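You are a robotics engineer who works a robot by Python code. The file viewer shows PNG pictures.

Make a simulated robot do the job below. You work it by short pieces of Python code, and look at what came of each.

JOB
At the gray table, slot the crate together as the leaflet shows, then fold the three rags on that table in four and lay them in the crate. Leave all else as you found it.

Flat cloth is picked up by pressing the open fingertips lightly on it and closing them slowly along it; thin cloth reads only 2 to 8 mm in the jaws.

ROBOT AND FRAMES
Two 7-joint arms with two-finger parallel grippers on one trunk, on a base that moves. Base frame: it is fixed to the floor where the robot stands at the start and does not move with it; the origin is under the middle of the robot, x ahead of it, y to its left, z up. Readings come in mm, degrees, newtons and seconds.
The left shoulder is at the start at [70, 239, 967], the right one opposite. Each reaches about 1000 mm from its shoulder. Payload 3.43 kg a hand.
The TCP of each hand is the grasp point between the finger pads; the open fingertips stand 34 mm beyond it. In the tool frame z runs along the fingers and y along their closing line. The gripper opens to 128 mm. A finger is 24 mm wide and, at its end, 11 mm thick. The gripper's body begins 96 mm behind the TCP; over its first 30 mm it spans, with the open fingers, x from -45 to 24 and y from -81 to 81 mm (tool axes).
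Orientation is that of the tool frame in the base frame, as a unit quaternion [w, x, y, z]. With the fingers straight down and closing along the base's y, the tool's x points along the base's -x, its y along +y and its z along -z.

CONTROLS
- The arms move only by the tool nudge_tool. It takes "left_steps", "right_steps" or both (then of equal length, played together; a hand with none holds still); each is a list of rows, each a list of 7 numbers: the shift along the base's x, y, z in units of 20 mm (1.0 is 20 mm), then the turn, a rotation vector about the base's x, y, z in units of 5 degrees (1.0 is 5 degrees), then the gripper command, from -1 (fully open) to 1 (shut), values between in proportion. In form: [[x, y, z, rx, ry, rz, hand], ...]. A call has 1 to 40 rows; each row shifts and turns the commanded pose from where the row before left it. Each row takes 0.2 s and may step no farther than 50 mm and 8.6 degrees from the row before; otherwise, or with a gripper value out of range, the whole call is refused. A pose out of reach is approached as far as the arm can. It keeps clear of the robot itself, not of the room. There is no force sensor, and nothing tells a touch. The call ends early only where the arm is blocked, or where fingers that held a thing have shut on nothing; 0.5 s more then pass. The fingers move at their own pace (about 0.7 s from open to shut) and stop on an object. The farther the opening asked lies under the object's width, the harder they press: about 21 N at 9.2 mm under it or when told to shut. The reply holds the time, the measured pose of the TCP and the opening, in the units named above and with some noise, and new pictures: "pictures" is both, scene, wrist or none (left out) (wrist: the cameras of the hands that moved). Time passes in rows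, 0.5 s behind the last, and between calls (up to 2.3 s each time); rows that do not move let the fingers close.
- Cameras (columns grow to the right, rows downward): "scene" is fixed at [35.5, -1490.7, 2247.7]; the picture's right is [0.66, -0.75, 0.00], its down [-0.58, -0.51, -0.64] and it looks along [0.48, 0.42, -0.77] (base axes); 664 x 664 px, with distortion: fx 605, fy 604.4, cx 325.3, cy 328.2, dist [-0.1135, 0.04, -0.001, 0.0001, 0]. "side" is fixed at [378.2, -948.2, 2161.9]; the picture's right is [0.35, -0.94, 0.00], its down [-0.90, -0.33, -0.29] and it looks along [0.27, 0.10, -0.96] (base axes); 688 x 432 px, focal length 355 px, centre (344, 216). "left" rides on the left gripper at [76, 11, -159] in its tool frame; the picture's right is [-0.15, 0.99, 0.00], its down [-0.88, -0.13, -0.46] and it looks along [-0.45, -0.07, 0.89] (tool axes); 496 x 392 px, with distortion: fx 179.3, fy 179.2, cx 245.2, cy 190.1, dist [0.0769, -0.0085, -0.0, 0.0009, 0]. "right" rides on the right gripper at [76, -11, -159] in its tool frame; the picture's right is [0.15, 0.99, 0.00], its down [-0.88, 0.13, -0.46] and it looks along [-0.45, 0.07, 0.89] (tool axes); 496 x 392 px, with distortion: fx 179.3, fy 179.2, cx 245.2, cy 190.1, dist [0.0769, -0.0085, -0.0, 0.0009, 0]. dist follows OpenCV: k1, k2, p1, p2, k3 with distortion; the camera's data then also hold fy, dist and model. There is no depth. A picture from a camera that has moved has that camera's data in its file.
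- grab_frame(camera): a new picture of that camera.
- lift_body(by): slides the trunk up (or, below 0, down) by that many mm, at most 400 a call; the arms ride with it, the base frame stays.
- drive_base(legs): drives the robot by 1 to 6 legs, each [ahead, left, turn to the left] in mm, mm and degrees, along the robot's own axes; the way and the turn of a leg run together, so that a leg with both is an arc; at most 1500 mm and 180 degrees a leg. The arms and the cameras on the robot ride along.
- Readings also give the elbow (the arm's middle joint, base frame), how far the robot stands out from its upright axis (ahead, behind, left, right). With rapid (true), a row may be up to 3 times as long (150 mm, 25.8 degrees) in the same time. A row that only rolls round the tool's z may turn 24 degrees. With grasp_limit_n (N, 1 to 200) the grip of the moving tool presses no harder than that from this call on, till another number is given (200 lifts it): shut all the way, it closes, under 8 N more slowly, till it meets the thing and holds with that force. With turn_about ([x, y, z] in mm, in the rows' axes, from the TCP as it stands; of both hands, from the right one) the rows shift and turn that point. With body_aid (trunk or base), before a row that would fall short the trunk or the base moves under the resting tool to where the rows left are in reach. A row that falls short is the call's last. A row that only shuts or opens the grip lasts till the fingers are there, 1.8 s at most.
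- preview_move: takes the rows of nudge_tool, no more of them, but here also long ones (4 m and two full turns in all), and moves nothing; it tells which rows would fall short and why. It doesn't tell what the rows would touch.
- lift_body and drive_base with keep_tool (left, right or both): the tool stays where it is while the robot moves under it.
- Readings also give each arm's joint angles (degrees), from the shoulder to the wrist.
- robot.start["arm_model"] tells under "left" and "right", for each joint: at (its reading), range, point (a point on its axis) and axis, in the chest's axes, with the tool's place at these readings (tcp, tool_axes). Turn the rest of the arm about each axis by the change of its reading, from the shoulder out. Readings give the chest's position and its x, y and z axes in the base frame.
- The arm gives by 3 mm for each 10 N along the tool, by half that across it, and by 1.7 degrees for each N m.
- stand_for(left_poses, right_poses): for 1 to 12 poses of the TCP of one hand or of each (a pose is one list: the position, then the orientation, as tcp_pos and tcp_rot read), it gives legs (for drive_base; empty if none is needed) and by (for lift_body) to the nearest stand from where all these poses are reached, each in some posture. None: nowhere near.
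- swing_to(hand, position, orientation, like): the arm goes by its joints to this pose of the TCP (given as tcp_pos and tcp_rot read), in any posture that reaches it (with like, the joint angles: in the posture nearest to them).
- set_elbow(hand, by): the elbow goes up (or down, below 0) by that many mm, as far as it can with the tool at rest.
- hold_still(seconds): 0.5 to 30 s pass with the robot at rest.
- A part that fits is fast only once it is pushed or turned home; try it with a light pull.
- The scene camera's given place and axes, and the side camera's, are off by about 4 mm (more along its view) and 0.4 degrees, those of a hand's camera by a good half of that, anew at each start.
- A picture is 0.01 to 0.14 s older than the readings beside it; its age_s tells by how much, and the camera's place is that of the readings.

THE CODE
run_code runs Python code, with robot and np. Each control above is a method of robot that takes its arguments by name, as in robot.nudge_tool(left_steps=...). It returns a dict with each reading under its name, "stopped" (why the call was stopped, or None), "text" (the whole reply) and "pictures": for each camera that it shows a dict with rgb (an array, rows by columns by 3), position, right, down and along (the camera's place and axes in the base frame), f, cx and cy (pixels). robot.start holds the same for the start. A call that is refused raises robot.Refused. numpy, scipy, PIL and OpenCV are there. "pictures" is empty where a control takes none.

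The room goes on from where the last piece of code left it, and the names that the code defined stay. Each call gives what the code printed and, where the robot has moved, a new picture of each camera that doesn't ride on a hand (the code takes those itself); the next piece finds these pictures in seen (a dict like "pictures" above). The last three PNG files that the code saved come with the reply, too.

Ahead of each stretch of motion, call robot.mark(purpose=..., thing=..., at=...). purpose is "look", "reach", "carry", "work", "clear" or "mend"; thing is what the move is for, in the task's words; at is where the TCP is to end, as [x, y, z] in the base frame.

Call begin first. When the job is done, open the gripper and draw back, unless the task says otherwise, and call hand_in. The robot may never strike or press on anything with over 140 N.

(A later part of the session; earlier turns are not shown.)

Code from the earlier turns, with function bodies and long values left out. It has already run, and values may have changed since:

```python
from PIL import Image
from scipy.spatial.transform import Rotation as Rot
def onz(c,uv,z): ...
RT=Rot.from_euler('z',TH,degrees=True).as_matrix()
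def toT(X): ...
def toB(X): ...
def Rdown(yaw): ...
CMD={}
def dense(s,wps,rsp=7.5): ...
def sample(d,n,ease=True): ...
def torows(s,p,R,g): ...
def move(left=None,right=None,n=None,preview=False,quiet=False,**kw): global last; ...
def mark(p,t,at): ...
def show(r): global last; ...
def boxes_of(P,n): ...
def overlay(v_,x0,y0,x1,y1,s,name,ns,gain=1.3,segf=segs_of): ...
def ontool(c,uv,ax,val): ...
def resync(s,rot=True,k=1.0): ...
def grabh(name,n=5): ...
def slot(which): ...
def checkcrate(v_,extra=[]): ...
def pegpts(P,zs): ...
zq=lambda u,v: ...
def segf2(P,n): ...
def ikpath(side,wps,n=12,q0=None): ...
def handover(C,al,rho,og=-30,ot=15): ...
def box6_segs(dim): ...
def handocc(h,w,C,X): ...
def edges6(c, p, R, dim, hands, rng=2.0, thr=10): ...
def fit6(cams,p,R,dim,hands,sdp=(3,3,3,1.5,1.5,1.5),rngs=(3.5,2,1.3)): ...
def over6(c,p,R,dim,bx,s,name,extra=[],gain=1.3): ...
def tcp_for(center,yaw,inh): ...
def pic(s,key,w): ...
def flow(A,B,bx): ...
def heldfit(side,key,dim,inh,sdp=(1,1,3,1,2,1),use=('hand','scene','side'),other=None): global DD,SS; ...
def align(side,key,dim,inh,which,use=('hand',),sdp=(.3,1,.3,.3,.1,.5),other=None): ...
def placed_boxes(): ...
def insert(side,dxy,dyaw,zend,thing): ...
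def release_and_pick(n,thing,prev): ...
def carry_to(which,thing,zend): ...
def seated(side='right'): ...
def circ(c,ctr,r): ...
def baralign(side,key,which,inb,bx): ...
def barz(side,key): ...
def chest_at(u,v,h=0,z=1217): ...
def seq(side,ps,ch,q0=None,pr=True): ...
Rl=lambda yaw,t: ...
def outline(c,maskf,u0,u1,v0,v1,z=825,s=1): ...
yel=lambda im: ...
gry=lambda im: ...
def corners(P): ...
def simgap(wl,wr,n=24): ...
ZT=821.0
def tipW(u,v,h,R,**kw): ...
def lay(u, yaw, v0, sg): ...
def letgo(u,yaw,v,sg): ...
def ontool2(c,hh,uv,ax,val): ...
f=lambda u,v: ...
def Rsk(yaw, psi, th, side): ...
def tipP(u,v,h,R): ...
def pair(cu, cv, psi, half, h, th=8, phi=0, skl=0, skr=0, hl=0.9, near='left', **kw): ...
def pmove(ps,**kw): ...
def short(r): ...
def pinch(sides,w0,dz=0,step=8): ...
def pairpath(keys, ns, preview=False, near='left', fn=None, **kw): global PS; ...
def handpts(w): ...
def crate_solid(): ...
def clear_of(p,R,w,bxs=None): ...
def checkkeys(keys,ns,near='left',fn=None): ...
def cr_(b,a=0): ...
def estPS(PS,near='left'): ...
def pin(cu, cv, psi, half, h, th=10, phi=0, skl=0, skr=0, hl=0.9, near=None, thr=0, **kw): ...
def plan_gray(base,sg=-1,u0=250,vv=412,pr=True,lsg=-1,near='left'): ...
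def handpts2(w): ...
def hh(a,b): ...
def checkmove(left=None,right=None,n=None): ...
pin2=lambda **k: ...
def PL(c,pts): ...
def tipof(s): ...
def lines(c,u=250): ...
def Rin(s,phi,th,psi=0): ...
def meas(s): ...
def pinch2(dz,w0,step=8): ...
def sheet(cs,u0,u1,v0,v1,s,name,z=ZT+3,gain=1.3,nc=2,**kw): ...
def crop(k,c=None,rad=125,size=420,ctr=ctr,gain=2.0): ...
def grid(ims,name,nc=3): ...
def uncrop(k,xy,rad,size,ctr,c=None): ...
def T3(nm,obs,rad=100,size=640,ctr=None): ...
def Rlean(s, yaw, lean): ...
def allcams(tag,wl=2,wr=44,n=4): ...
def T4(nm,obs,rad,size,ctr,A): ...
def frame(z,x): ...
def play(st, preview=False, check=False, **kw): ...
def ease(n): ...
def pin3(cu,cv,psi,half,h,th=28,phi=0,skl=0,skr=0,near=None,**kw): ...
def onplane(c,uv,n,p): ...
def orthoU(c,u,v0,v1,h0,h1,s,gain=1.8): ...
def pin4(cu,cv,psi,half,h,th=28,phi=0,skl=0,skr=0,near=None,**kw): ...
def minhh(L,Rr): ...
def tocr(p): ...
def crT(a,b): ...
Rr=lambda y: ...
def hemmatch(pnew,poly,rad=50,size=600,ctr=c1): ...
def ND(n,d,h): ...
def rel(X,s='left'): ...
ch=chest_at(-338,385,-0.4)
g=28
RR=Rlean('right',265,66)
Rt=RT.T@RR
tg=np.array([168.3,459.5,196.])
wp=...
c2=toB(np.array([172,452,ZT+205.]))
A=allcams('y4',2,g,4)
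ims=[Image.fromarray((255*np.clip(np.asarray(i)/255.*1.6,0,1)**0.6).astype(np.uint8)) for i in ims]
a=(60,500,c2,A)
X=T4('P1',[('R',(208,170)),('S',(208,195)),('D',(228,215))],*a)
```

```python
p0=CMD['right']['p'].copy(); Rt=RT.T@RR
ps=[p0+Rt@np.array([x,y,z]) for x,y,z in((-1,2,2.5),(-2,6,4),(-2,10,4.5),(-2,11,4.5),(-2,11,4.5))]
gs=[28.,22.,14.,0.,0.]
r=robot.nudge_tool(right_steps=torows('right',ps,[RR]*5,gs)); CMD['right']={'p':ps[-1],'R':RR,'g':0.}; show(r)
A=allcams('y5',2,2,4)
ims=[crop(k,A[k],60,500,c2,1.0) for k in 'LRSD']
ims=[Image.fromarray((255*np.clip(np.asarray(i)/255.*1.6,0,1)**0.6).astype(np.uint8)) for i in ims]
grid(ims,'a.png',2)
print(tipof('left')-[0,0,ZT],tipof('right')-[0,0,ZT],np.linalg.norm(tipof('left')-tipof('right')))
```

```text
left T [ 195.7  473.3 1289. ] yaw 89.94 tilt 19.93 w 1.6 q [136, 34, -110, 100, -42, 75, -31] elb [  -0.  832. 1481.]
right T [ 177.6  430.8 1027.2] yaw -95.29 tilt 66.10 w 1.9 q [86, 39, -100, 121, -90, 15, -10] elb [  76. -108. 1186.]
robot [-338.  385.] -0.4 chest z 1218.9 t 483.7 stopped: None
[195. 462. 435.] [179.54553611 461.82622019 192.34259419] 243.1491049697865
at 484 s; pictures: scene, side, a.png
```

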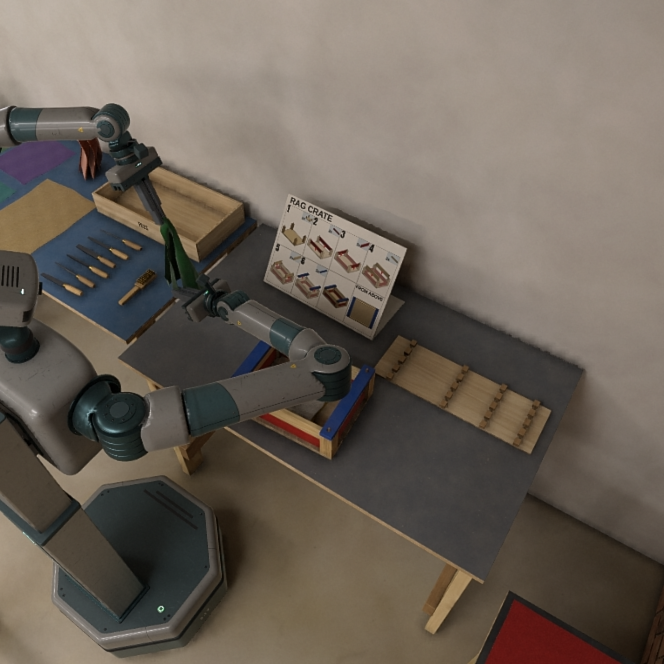

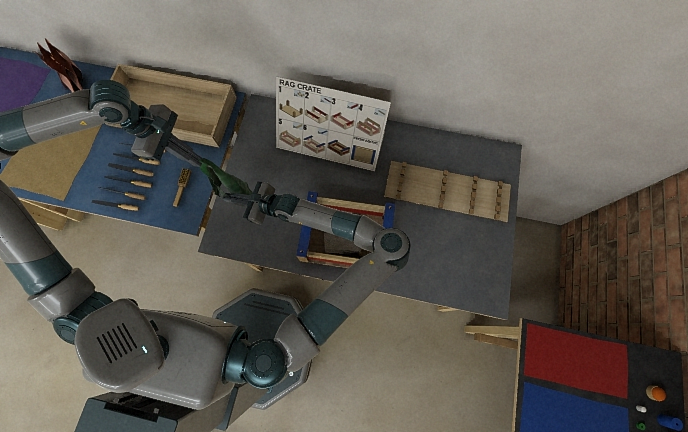

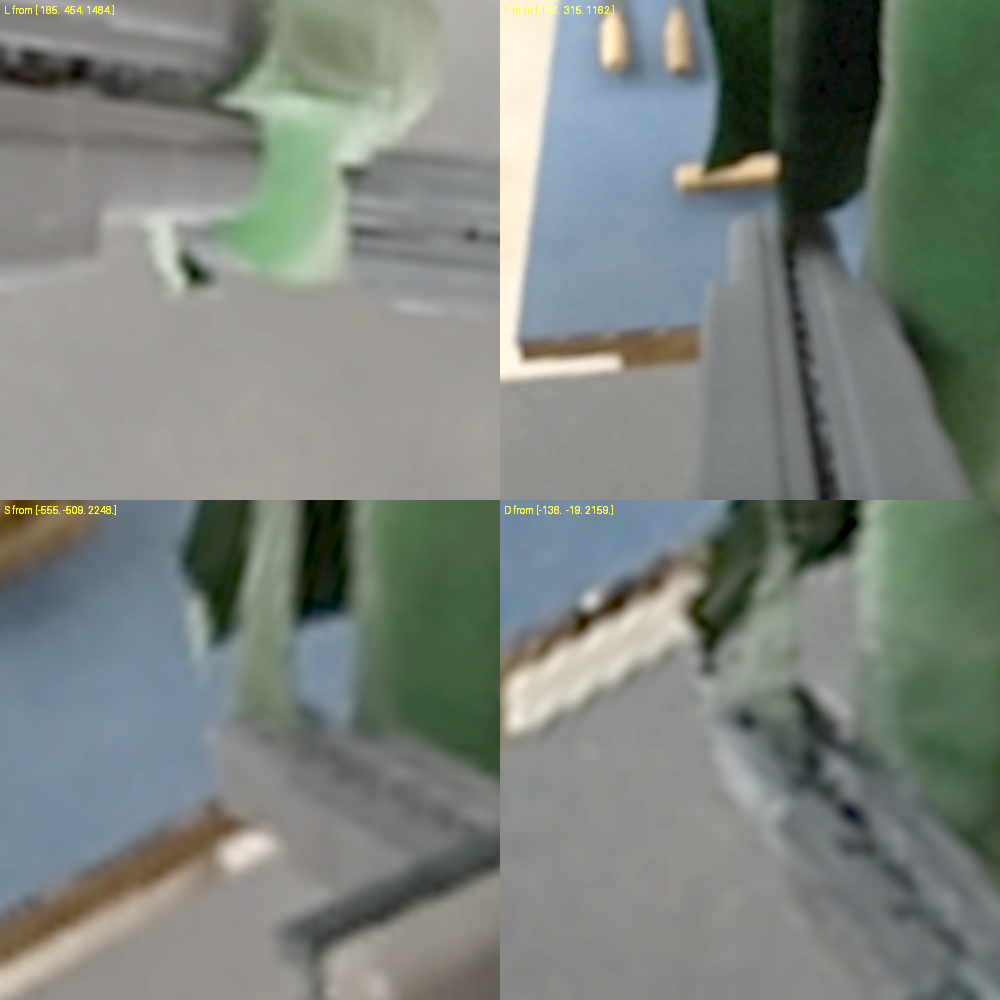

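```python
Ls=[tipW(195,485,415,Rlean('left',105,14),g=0),tipW(190,515,375,Rlean('left',128,6),g=0),tipW(182,535,335,Rlean('left',150,0),g=0)]
Rs=[tipW(152,435,195,Rlean('right',264,60),g=0),tipW(148,370,220,Rlean('right',266,46),g=0),tipW(162,320,272,Rlean('right',268,30),g=0),tipW(180,298,322,Rlean('right',270,14),g=0)]
def spacing(L,Rr,n=12):
    ds={s:dense(s,w) for s,w in(('left',L),('right',Rr))}; sm={s:sample(d,n) for s,d in ds.items()}
    print([round(np.linalg.norm((sm['left'][0][i]+34*(RT.T@sm['left'][1][i][:,2]))-(sm['right'][0][i]+34*(RT.T@sm['right'][1][i][:,2])))) for i in range(n)])
spacing(Ls,Rs); print(minhh(Ls,Rs)); checkmove(Ls,Rs); r=move(Ls,Rs,preview=True)
q=seq('left',[(str(i),w['p'],w['R']) for i,w in enumerate(Ls)],ch)
q=seq('right',[(str(i),w['p'],w['R']) for i,w in enumerate(Rs)],ch)
```

```text
[240, 234, 227, 223, 220, 218, 217, 219, 222, 226, 233, 237]
107.924778635519
10 rows (hands, crate, table): [(137, 136, 183), (145, 145, 189), (154, 154, 199), (167, 172, 213), (171, 186, 230), (149, 185, 251), (130, 191, 271), (115, 201, 290), (108, 215, 310), (108, 221, 319)]
10 rows: every row is in reach
   left 0 [140, 32, -117, 103, -45, 73, -16] err 0.0 [ -13.  827. 1500.]
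   left 1 [144, 28, -126, 107, -47, 70, 6] err 0.0 [ -24.  806. 1523.]
   left 2 [145, 25, -134, 109, -45, 68, 25] err 0.0 [ -21.  784. 1533.]
   right 0 [88, 43, -100, 127, -98, 22, 1] err 0.0 [  62. -125. 1204.]
   right 1 [97, 47, -97, 127, -80, 40, -10] err 0.0 [  41. -148. 1254.]
   right 2 [108, 45, -95, 121, -67, 61, -15] err 0.0 [  40. -132. 1320.]
   right 3 [117, 36, -96, 111, -62, 78, -17] err 0.0 [  55.  -81. 1383.]
at 484 s; pictures: scene, side
```

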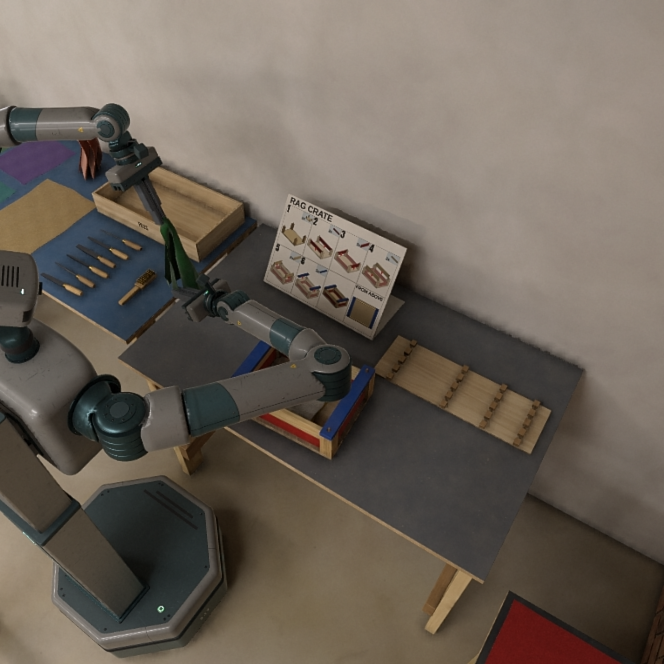

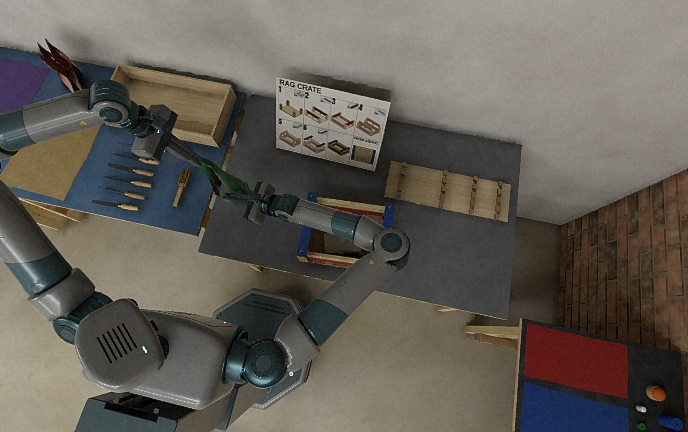

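```python
mark('work','green rag',Rs[-1]['p'])
r=move(Ls,Rs,n=12)
def gam(i,k=1.5,g=0.65): return Image.fromarray((255*np.clip(np.asarray(i)/255.*k,0,1)**g).astype(np.uint8))
A=allcams('y6',2,2,4)
cc=toB(np.array([180,420,ZT+220.]))
grid([gam(crop(k,A[k],200,600,cc,1.0),1.2) for k in 'LRSD'],'a.png',2)
ct=toB(tipof('left')+[0,-15,-15])
grid([gam(crop(k,A[k],55,400,ct,1.0),1.2) for k in 'LRSD'],'b.png',4)
```

```text
left T [ 182.4  534.7 1190.8] yaw 149.65 tilt 0.16 w 1.6 q [141, 30, -126, 110, -51, 74, 30] elb [  -7.  809. 1503.]
right T [ 179.4  290.  1175.6] yaw -89.84 tilt 14.16 w 1.9 q [121, 35, -101, 111, -60, 74, -18] elb [  46.  -81. 1403.]
robot [-338.  385.] -0.4 chest z 1218.3 t 487.2 stopped: None
 err left [ 0.4 -0.3  0.8] [ 0.07 -0.15 -0.35]
 err right [-0.6  0.2 -0.4] [ 0.15 -0.21  0.11]
at 489 s; pictures: scene, side, a.png, b.png
```

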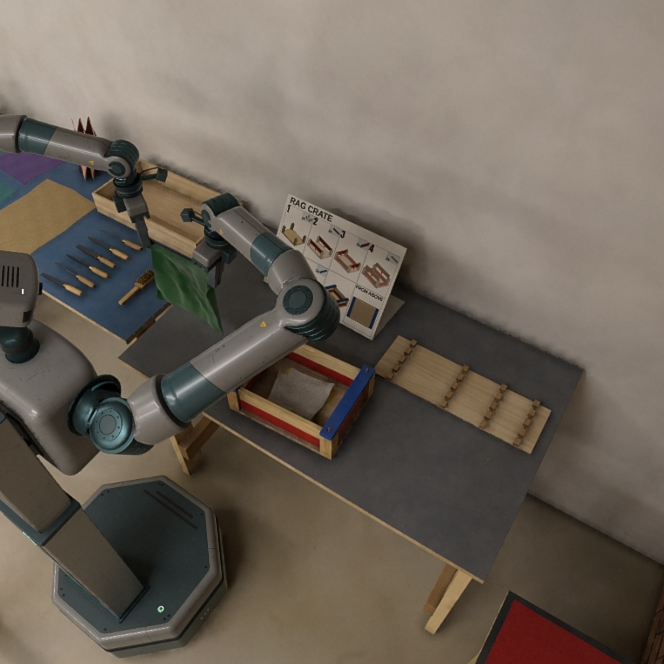

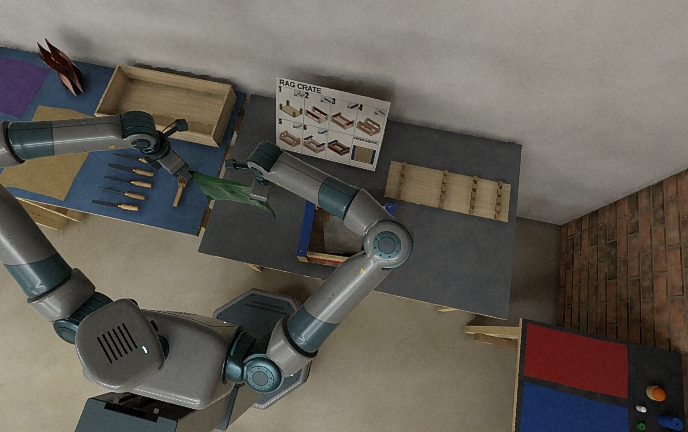

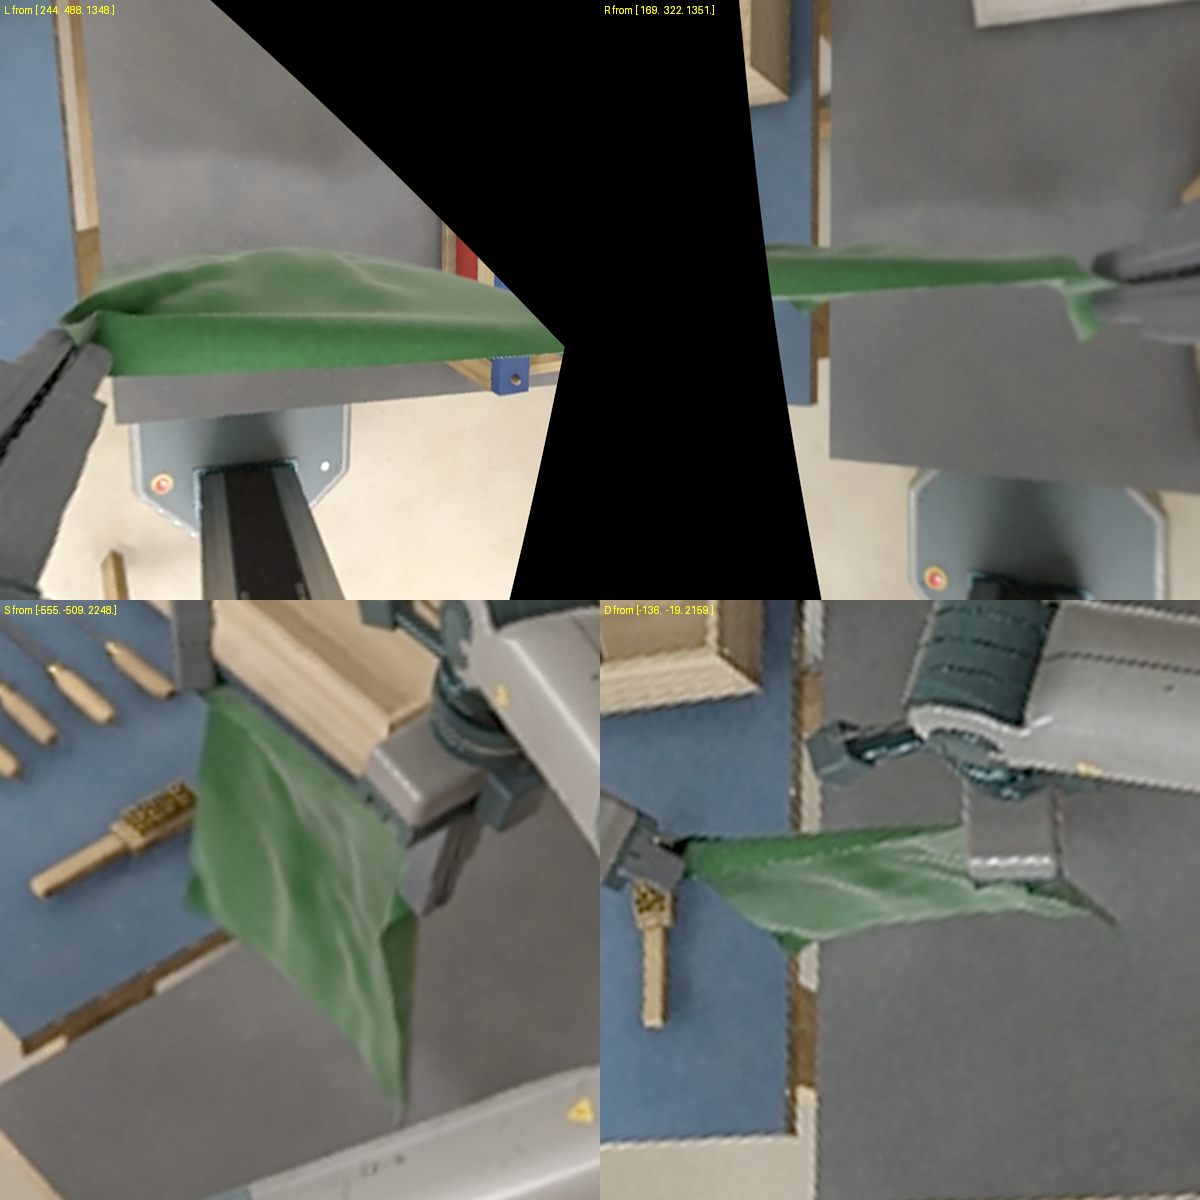

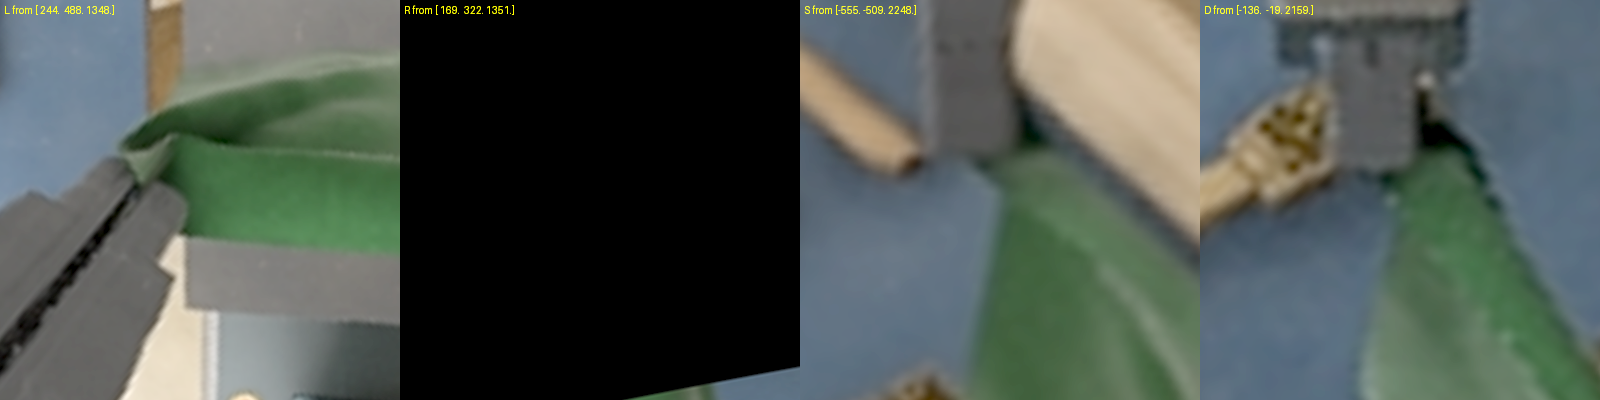

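```python
a=(200,600,cc,A)
T4('bl',[('S',(185,305)),('D',(195,355))],*a)
T4('br',[('S',(405,525)),('D',(525,338))],*a)
for nm,s_,d_ in(('leaf BL',(263,281),(275,152)),('leaf TL',(290,195),(276,78)),('leaf TR',(407,247),(391,101)),('leaf BR',(374,339),(375,170))):
    T4(nm,[('Sp',s_),('Dp',d_)],*a)
```

```text
bl [173. 542. 121.] [[0.4, -0.0], [-0.2, 0.1]]
br [167. 293. 115.] [[-0.5, 0.1], [0.3, -0.2]]
leaf BL [456. 383.  35.] [[-2.2, 0.7], [1.4, -1.1]]
leaf TL [639. 392. 255.] [[-0.9, 0.4], [0.6, -0.6]]
leaf TR [619. -27. 270.] [[0.1, -0.1], [-0.1, 0.1]]
leaf BR [475. -23.   2.] [[-0.4, 0.2], [0.3, -0.3]]
at 489 s; pictures: none, as the robot has not moved
```

```python
A=allcams('y7',2,2,8)
cr=toB(tipof('right')+[0,15,-25])
cl=toB(tipof('left')+[0,-15,-25])
grid([gam(crop(k,A[k],70,500,cr,1.0),1.3) for k in 'RSD']+[gam(crop(k,A[k],70,500,cl,1.0),1.3) for k in 'LSD'],'a.png',3)
grid([gam(Image.fromarray(A[k]['rgb'].astype(np.uint8)).resize((992,784),Image.BICUBIC),1.1,0.8) for k in 'LR'],'b.png',2)
grid([gam(crop('S',A['S'],170,900,cc,1.0),1.8,0.8)],'c.png',1)
```

```text
at 490 s; pictures: a.png, b.png, c.png
```

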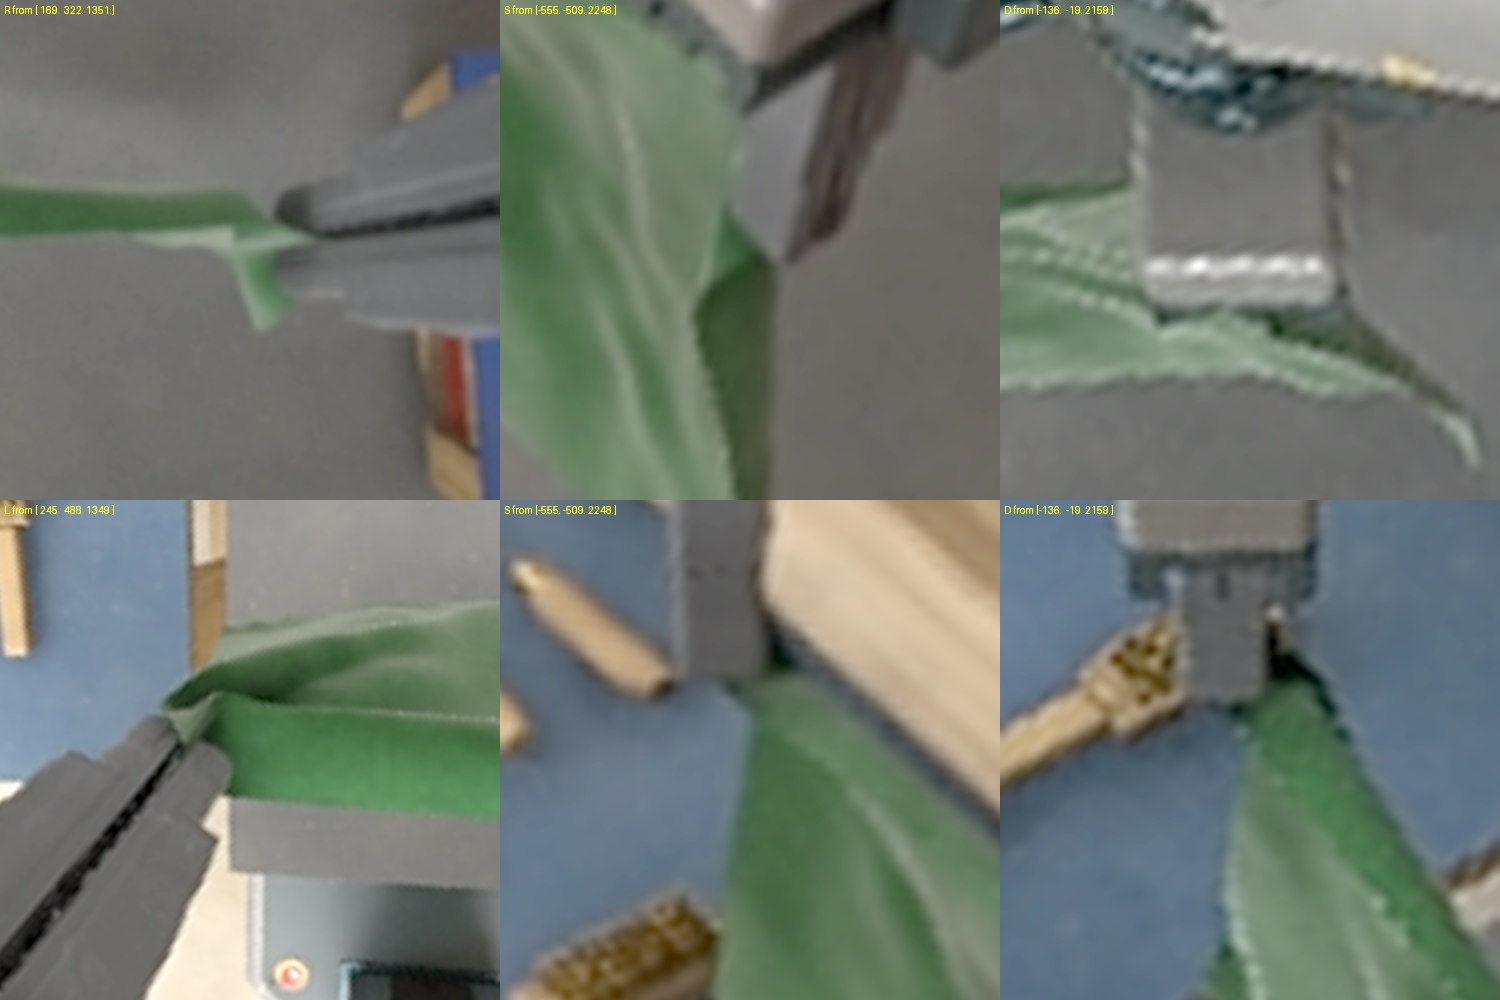

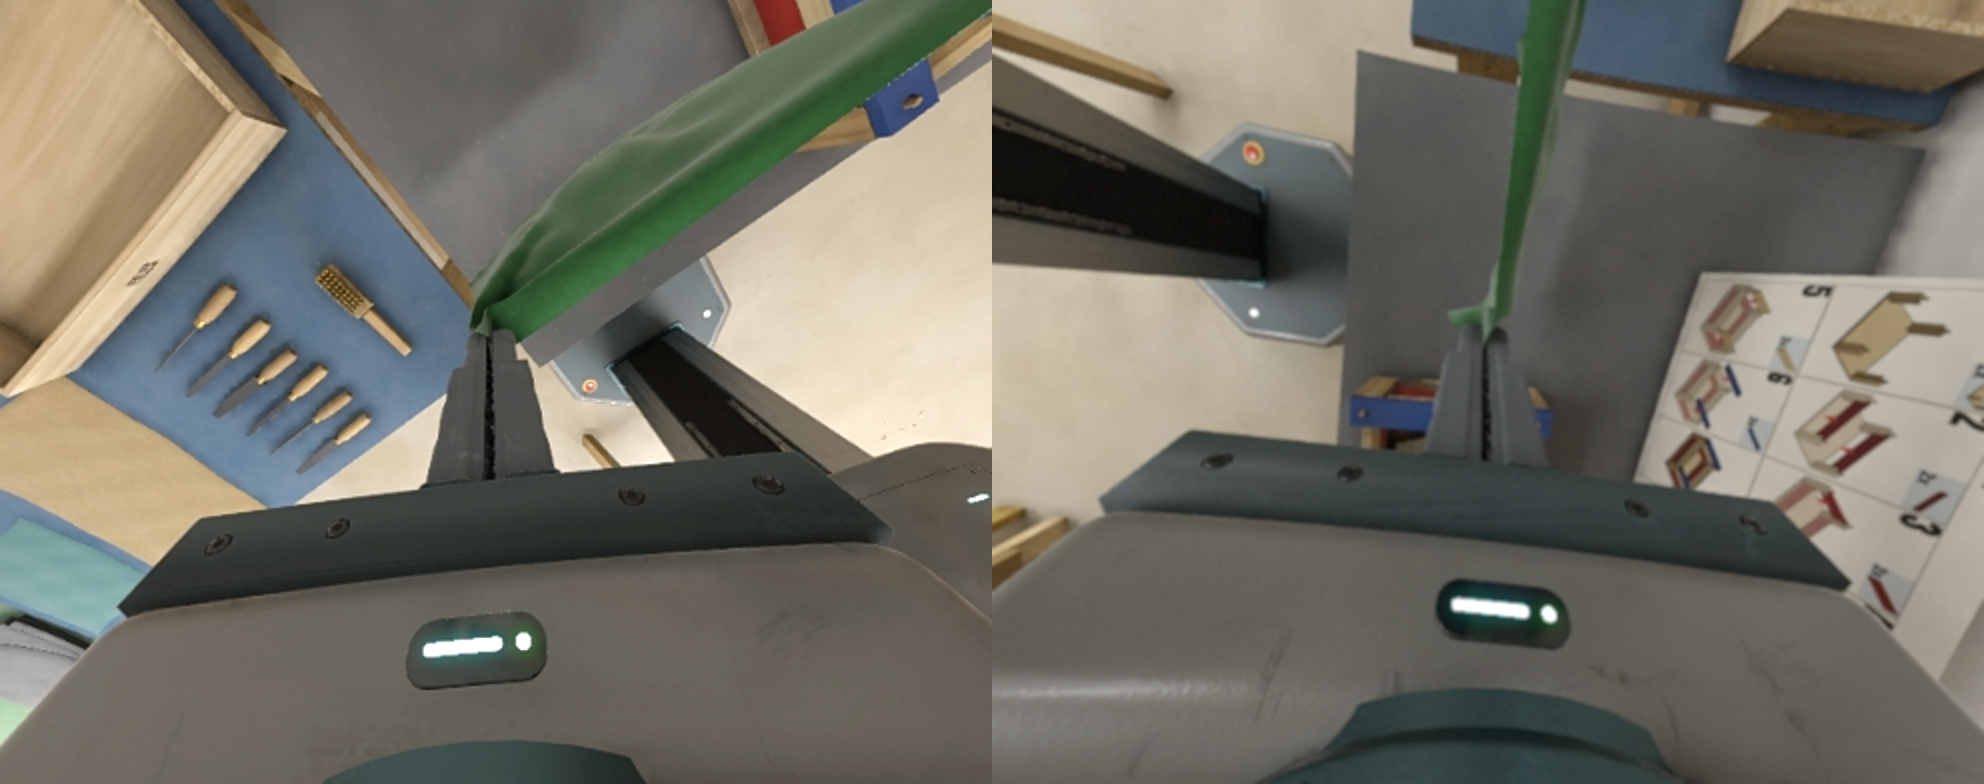

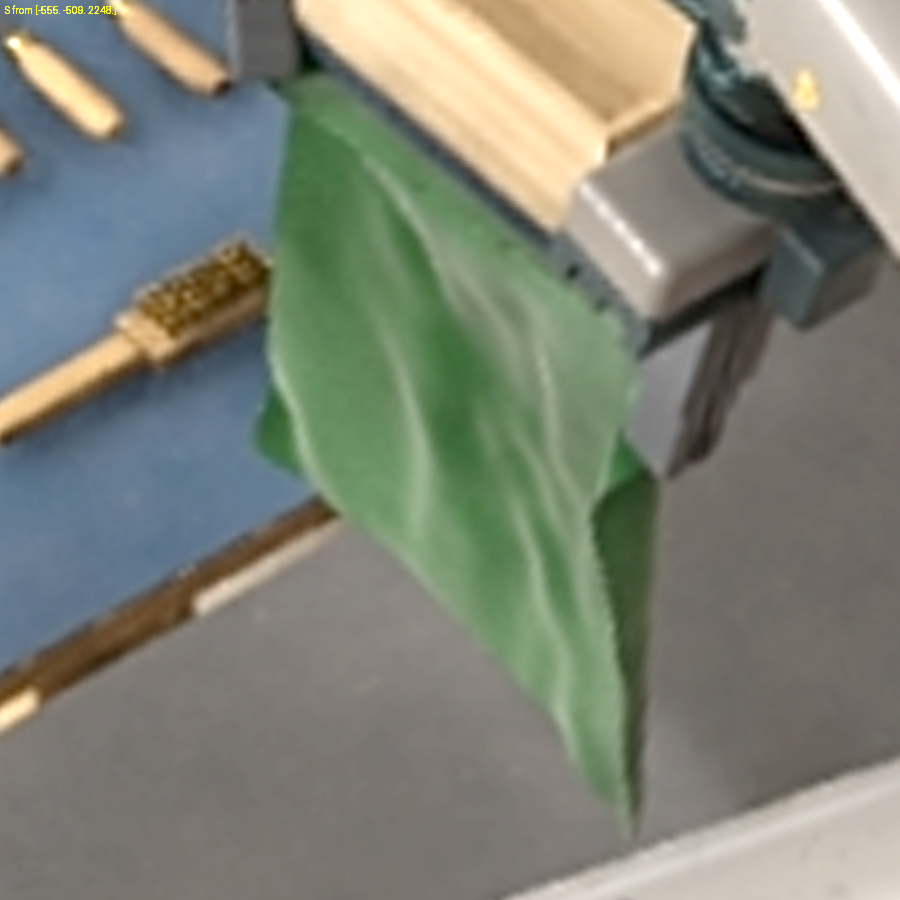

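```python
def RphiL(yaw,lean,phi): return Rot.from_rotvec(RT@np.array([0,1.,0])*np.radians(-phi)).as_matrix()@Rdown(yaw)@Rot.from_euler('y',lean,degrees=True).as_matrix()
def layst(u,h,yl,sp,phi,lr,cv=416,dl=6):
    return tipW(u,cv+sp/2,h+dl,RphiL(yl,0,phi),g=0),tipW(u,cv-sp/2,h,RphiL(270,lr,phi),g=0)
K1=[layst(140,300,185,240,0,10,dl=10),layst(120,268,210,243,0,7,dl=9),layst(150,240,228,245,0,5,dl=8),layst(205,200,250,247,-2,4,dl=8)]
K2_=[layst(255,153,265,249,-5,3,dl=7),layst(315,92,278,250,-8,2,dl=6),layst(365,38,285,250,-10,2,dl=5),layst(392,12,285,250,-10,2,dl=3)]
L_=[k[0] for k in K1]; R_=[k[1] for k in K1]
spacing(L_,R_); print(minhh(L_,R_)); checkmove(L_,R_); r=move(L_,R_,preview=True)
q=seq('left',[(str(i),k[0]['p'],k[0]['R']) for i,k in enumerate(K1+K2_)],ch)
q=seq('right',[(str(i),k[1]['p'],k[1]['R']) for i,k in enumerate(K1+K2_)],ch)
```

```text
[238, 239, 241, 242, 244, 245, 247, 248, 247, 247, 247, 247]
87.3750339668475
15 rows (hands, crate, table): [(109, 218, 316), (106, 213, 309), (103, 207, 303), (102, 199, 295), (100, 190, 285), (94, 180, 273), (90, 168, 260), (88, 160, 250), (87, 152, 242), (88, 145, 233), (91, 138, 225), (94, 131, 218), (98, 125, 210), (100, 119, 202), (101, 116, 199)]
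15 rows: every row is in reach
   left 0 [147, 26, -135, 118, -47, 62, 65] err 0.0 [ -33.  793. 1537.]
   left 1 [151, 21, -143, 124, -44, 52, 89] err 0.0 [ -45.  763. 1558.]
   left 2 [147, 18, -147, 121, -45, 48, 103] err 0.0 [ -19.  744. 1548.]
   left 3 [138, 18, -147, 111, -46, 50, 121] err 0.0 [  33.  737. 1505.]
   left 4 [128, 16, -147, 99, -44, 53, 130] err 0.0 [  79.  724. 1452.]
   left 5 [116, 13, -147, 81, -41, 58, 134] err 0.0 [ 125.  699. 1379.]
   left 6 [105, 9, -147, 63, -38, 64, 133] err 0.0 [ 152.  670. 1304.]
   left 7 [99, 6, -146, 51, -37, 67, 129] err 0.0 [ 160.  652. 1259.]
   right 0 [122, 35, -103, 118, -62, 74, -12] err 0.0 [  45.  -75. 1409.]
   right 1 [121, 34, -105, 123, -65, 72, -7] err 0.0 [  52.  -66. 1407.]
   right 2 [118, 32, -107, 119, -68, 72, -9] err 0.0 [  68.  -52. 1392.]
   right 3 [113, 29, -110, 108, -70, 73, -17] err 0.0 [  93.  -34. 1361.]
   right 4 [107, 25, -111, 96, -70, 74, -25] err 0.0 [ 117.   -9. 1323.]
   right 5 [99, 19, -112, 78, -69, 76, -37] err 0.0 [ 141.   34. 1271.]
   right 6 [92, 12, -112, 58, -68, 79, -49] err 0.0 [ 155.   83. 1219.]
   right 7 [88, 8, -112, 46, -68, 80, -56] err 0.0 [ 158.  117. 1190.]
at 490 s; pictures: scene, side
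```

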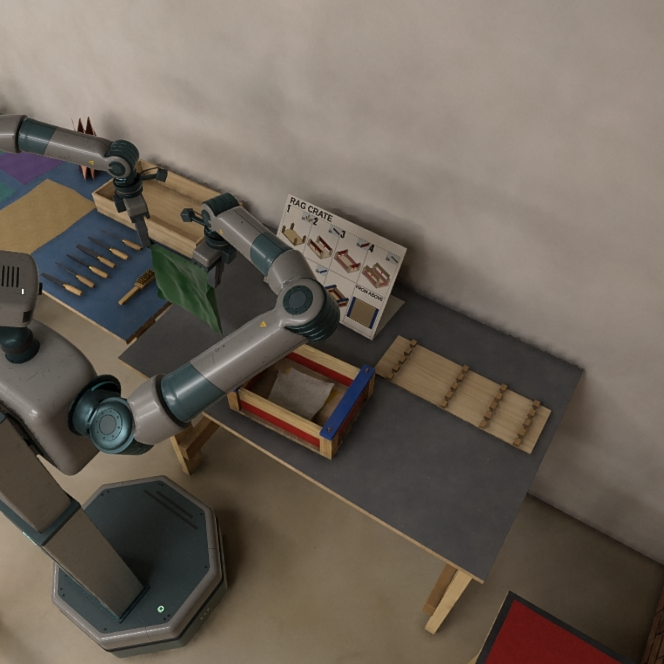

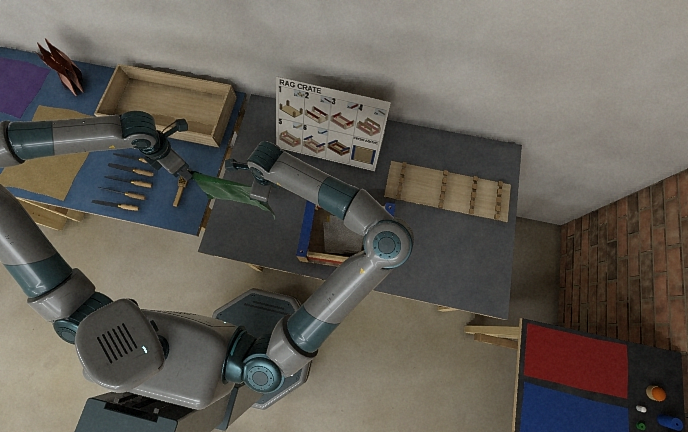

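```python
K1=[layst(145,300,185,236,0,9,dl=10),layst(122,272,220,237,0,5,dl=9)]
L_=[k[0] for k in K1]; R_=[k[1] for k in K1]
mark('carry','green rag',R_[-1]['p'])
r=move(L_,R_)
A=allcams('y8',2,2,4)
cc=toB(np.array([122,416,ZT+150.]))
grid([gam(crop(k,A[k],190,600,cc,1.0),1.3) for k in 'LRSD'],'a.png',2)
cl=toB(tipof('left')+[0,-15,-15])
grid([gam(crop(k,A[k],60,500,cl,1.0),1.3) for k in 'LSD'],'b.png',3)
```

```text
left T [ 122.9  534.  1137.2] yaw -140.19 tilt 0.51 w 1.9 q [140, 32, -127, 124, -56, 66, 111] elb [ -10.  824. 1496.]
right T [ 122.6  294.9 1126.3] yaw -90.09 tilt 5.05 w 1.9 q [122, 31, -104, 122, -65, 74, -6] elb [  56.  -55. 1416.]
robot [-338.  385.] -0.4 chest z 1219.0 t 492.4 stopped: None
 err left [ 0.9 -0.5  1.2] [-0.35  0.38 -0.19]
 err right [ 0.6  0.4 -0.6] [ 0.04  0.13 -0.08]
at 494 s; pictures: scene, side, a.png, b.png
```

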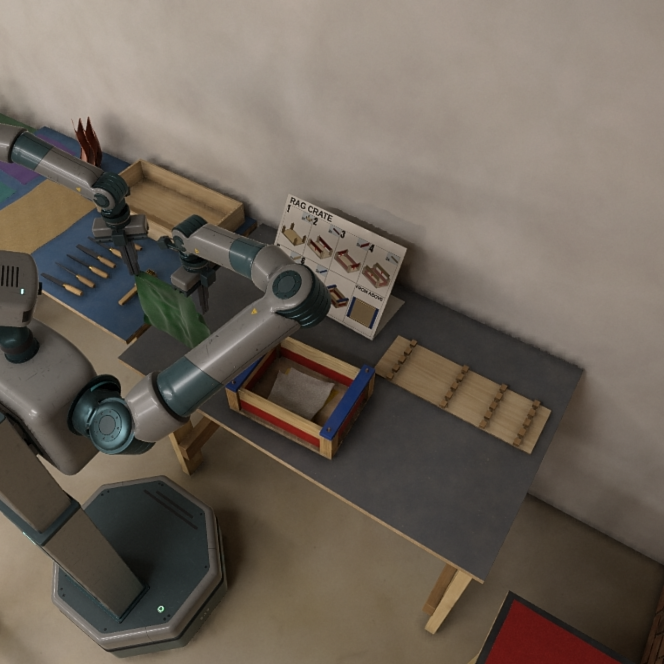

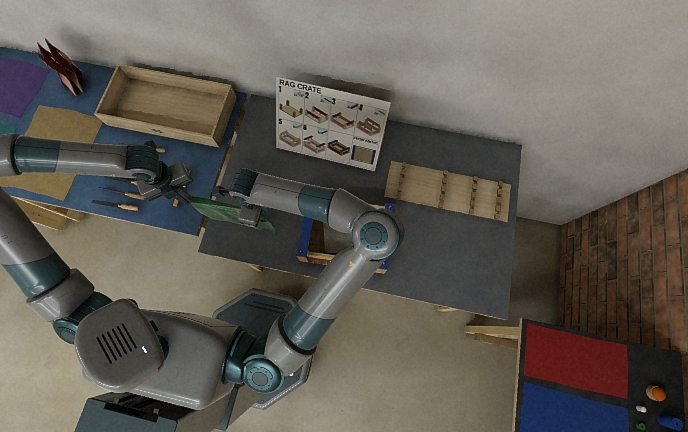

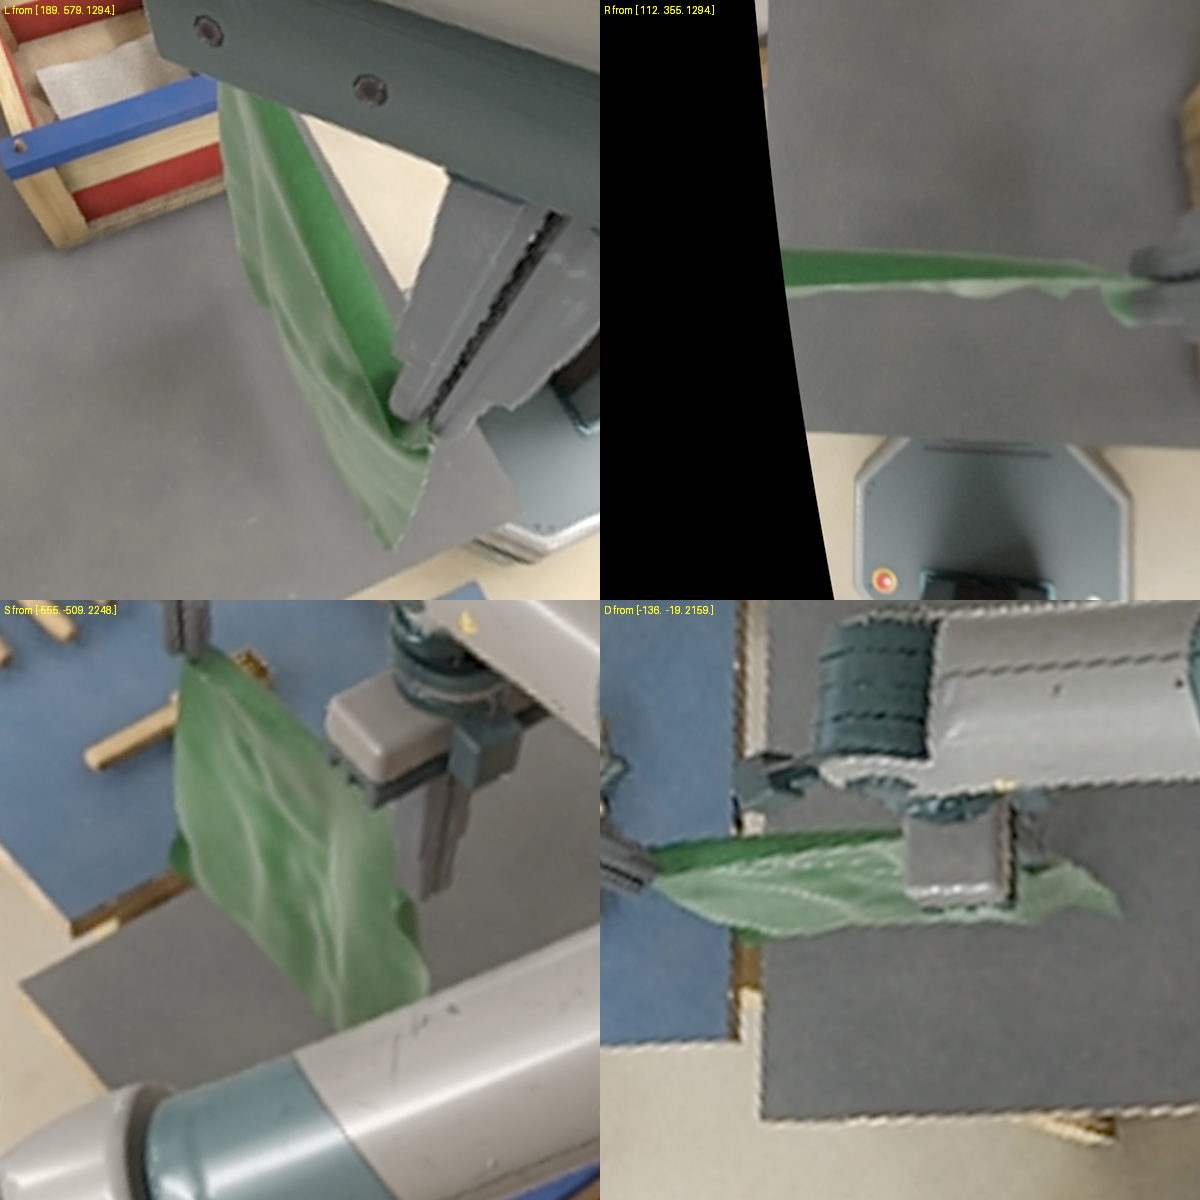

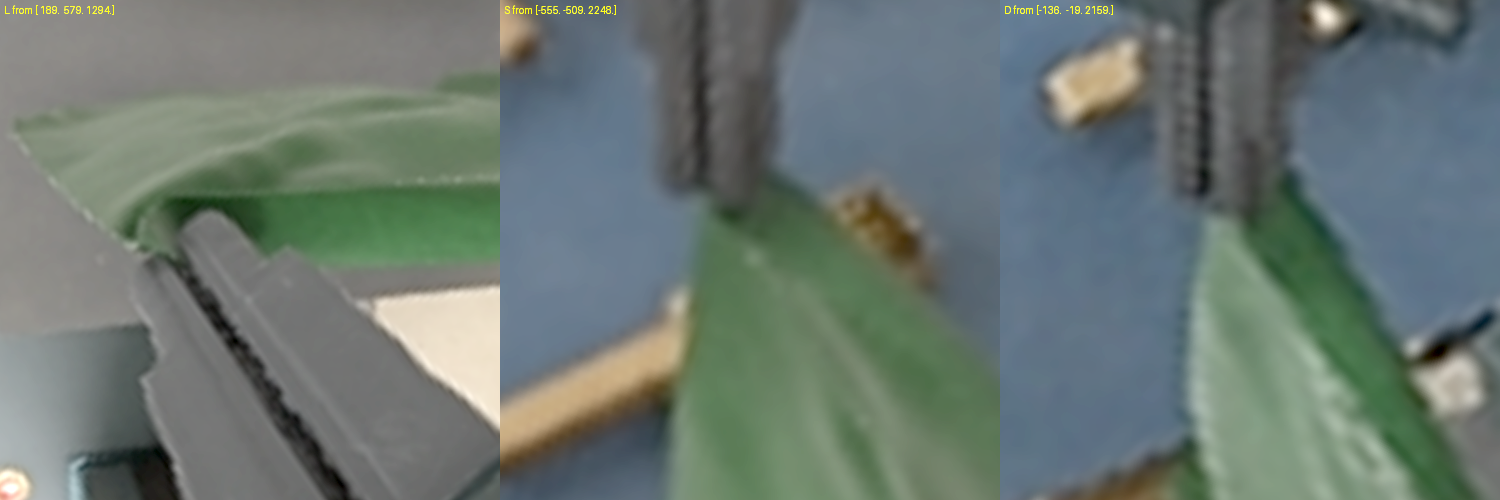

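```python
a=(190,600,cc,A)
T4('bl',[('L',(393,547)),('S',(170,265)),('D',(150,345))],*a)
T4('bl',[('L',(393,547)),('S',(170,265))],*a)
T4('br',[('L',(265,305)),('D',(520,315))],*a)
```

```text
bl [118. 563.  55.] [[1.0, -0.3], [-0.4, 0.3], [-0.3, -0.0]]
bl [118. 564.  56.] [[0.8, -0.3], [-0.6, 0.1]]
br [128. 319. -21.] [[3.0, -1.6], [-1.5, 1.9]]
at 494 s; pictures: none, as the robot has not moved
```

```python
ct=toB(np.array([400,700,ZT+40.]))
grid([gam(crop(k,A[k],200,600,ct,1.0),1.0,0.9) for k in 'SD'],'a.png',2)
```

```text
at 494 s; pictures: a.png
```

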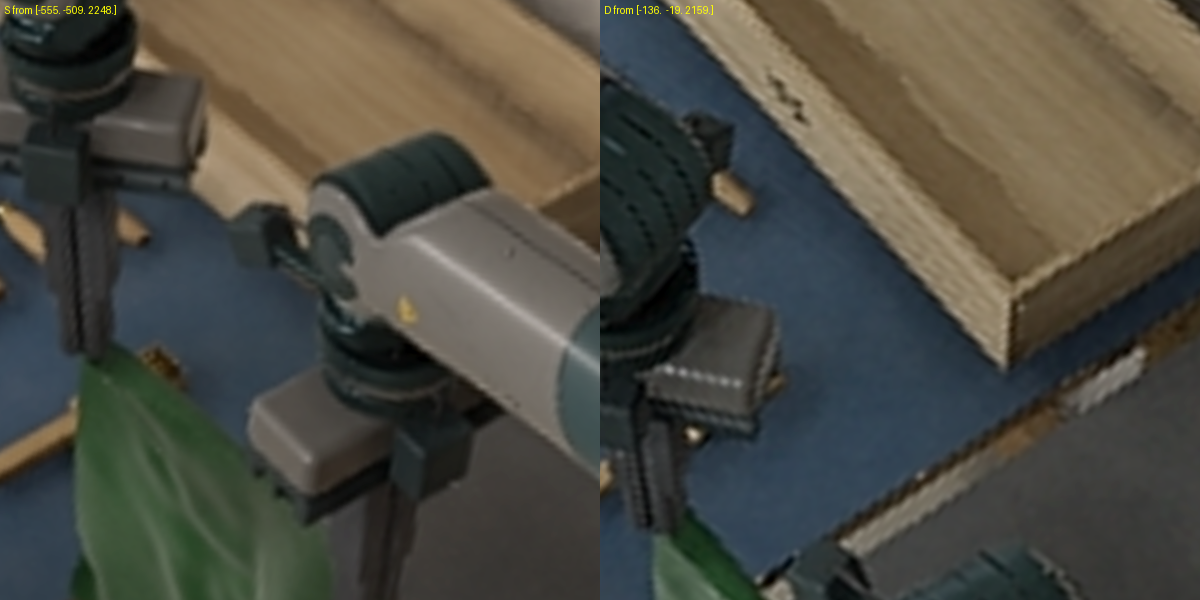

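```python
def layst(u,h,yl,sp,phi,ll,lr,cv=410,dl=6):
    return tipW(u,cv+sp/2,h+dl,RphiL(yl,ll,phi),g=0),tipW(u,cv-sp/2,h,RphiL(270,lr,phi),g=0)
K2_=[layst(120,238,235,240,0,-3,2,cv=412,dl=4),layst(150,212,248,242,0,-6,0,dl=2),layst(205,176,262,245,-2,-10,-3,dl=1),layst(255,133,272,247,-5,-13,-5,dl=0),layst(315,78,280,248,-8,-15,-7,dl=0),layst(358,40,283,248,-10,-15,-8,dl=0)]
L_=[k[0] for k in K2_]; R_=[k[1] for k in K2_]
spacing(L_,R_); print(minhh(L_,R_)); checkmove(L_,R_); r=move(L_,R_,preview=True)
if 'every row' in r['text']:
    mark('carry','green rag',R_[-1]['p'])
    r=move(L_,R_,n=14)
    A=allcams('y9',2,2,4)
    sheet([A[k] for k in 'SDRL'],60,460,220,620,1.5,'a.png',gain=1.5)
```

```text
[240, 244, 246, 248, 249, 249, 249, 249, 249, 248, 248, 248]
81.95549695423188
12 rows (hands, crate, table): [(82, 164, 254), (84, 139, 227), (89, 122, 207), (92, 108, 189), (97, 94, 171), (101, 83, 151), (106, 74, 130), (110, 71, 109), (109, 71, 87), (109, 75, 66), (108, 86, 45), (107, 92, 35)]
12 rows: every row is in reach
left T [361.6 541.7 894.8] yaw -74.72 tilt 16.30 w 1.6 q [99, 26, -125, 73, -53, 60, 136] elb [ 130.  777. 1265.]
right T [363.8 291.1 893.3] yaw -88.48 tilt 12.54 w 1.9 q [94, 8, -116, 59, -72, 83, -44] elb [ 157.  110. 1231.]
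robot [-338.  385.] -0.4 chest z 1218.5 t 497.3 stopped: None
 err left [-0.2 -0.9  1.1] [-0.22  0.27 -0.17]
 err right [-0.   0.4 -0.9] [ 0.32 -0.06  0.14]
at 497 s; pictures: scene, side, a.png
```

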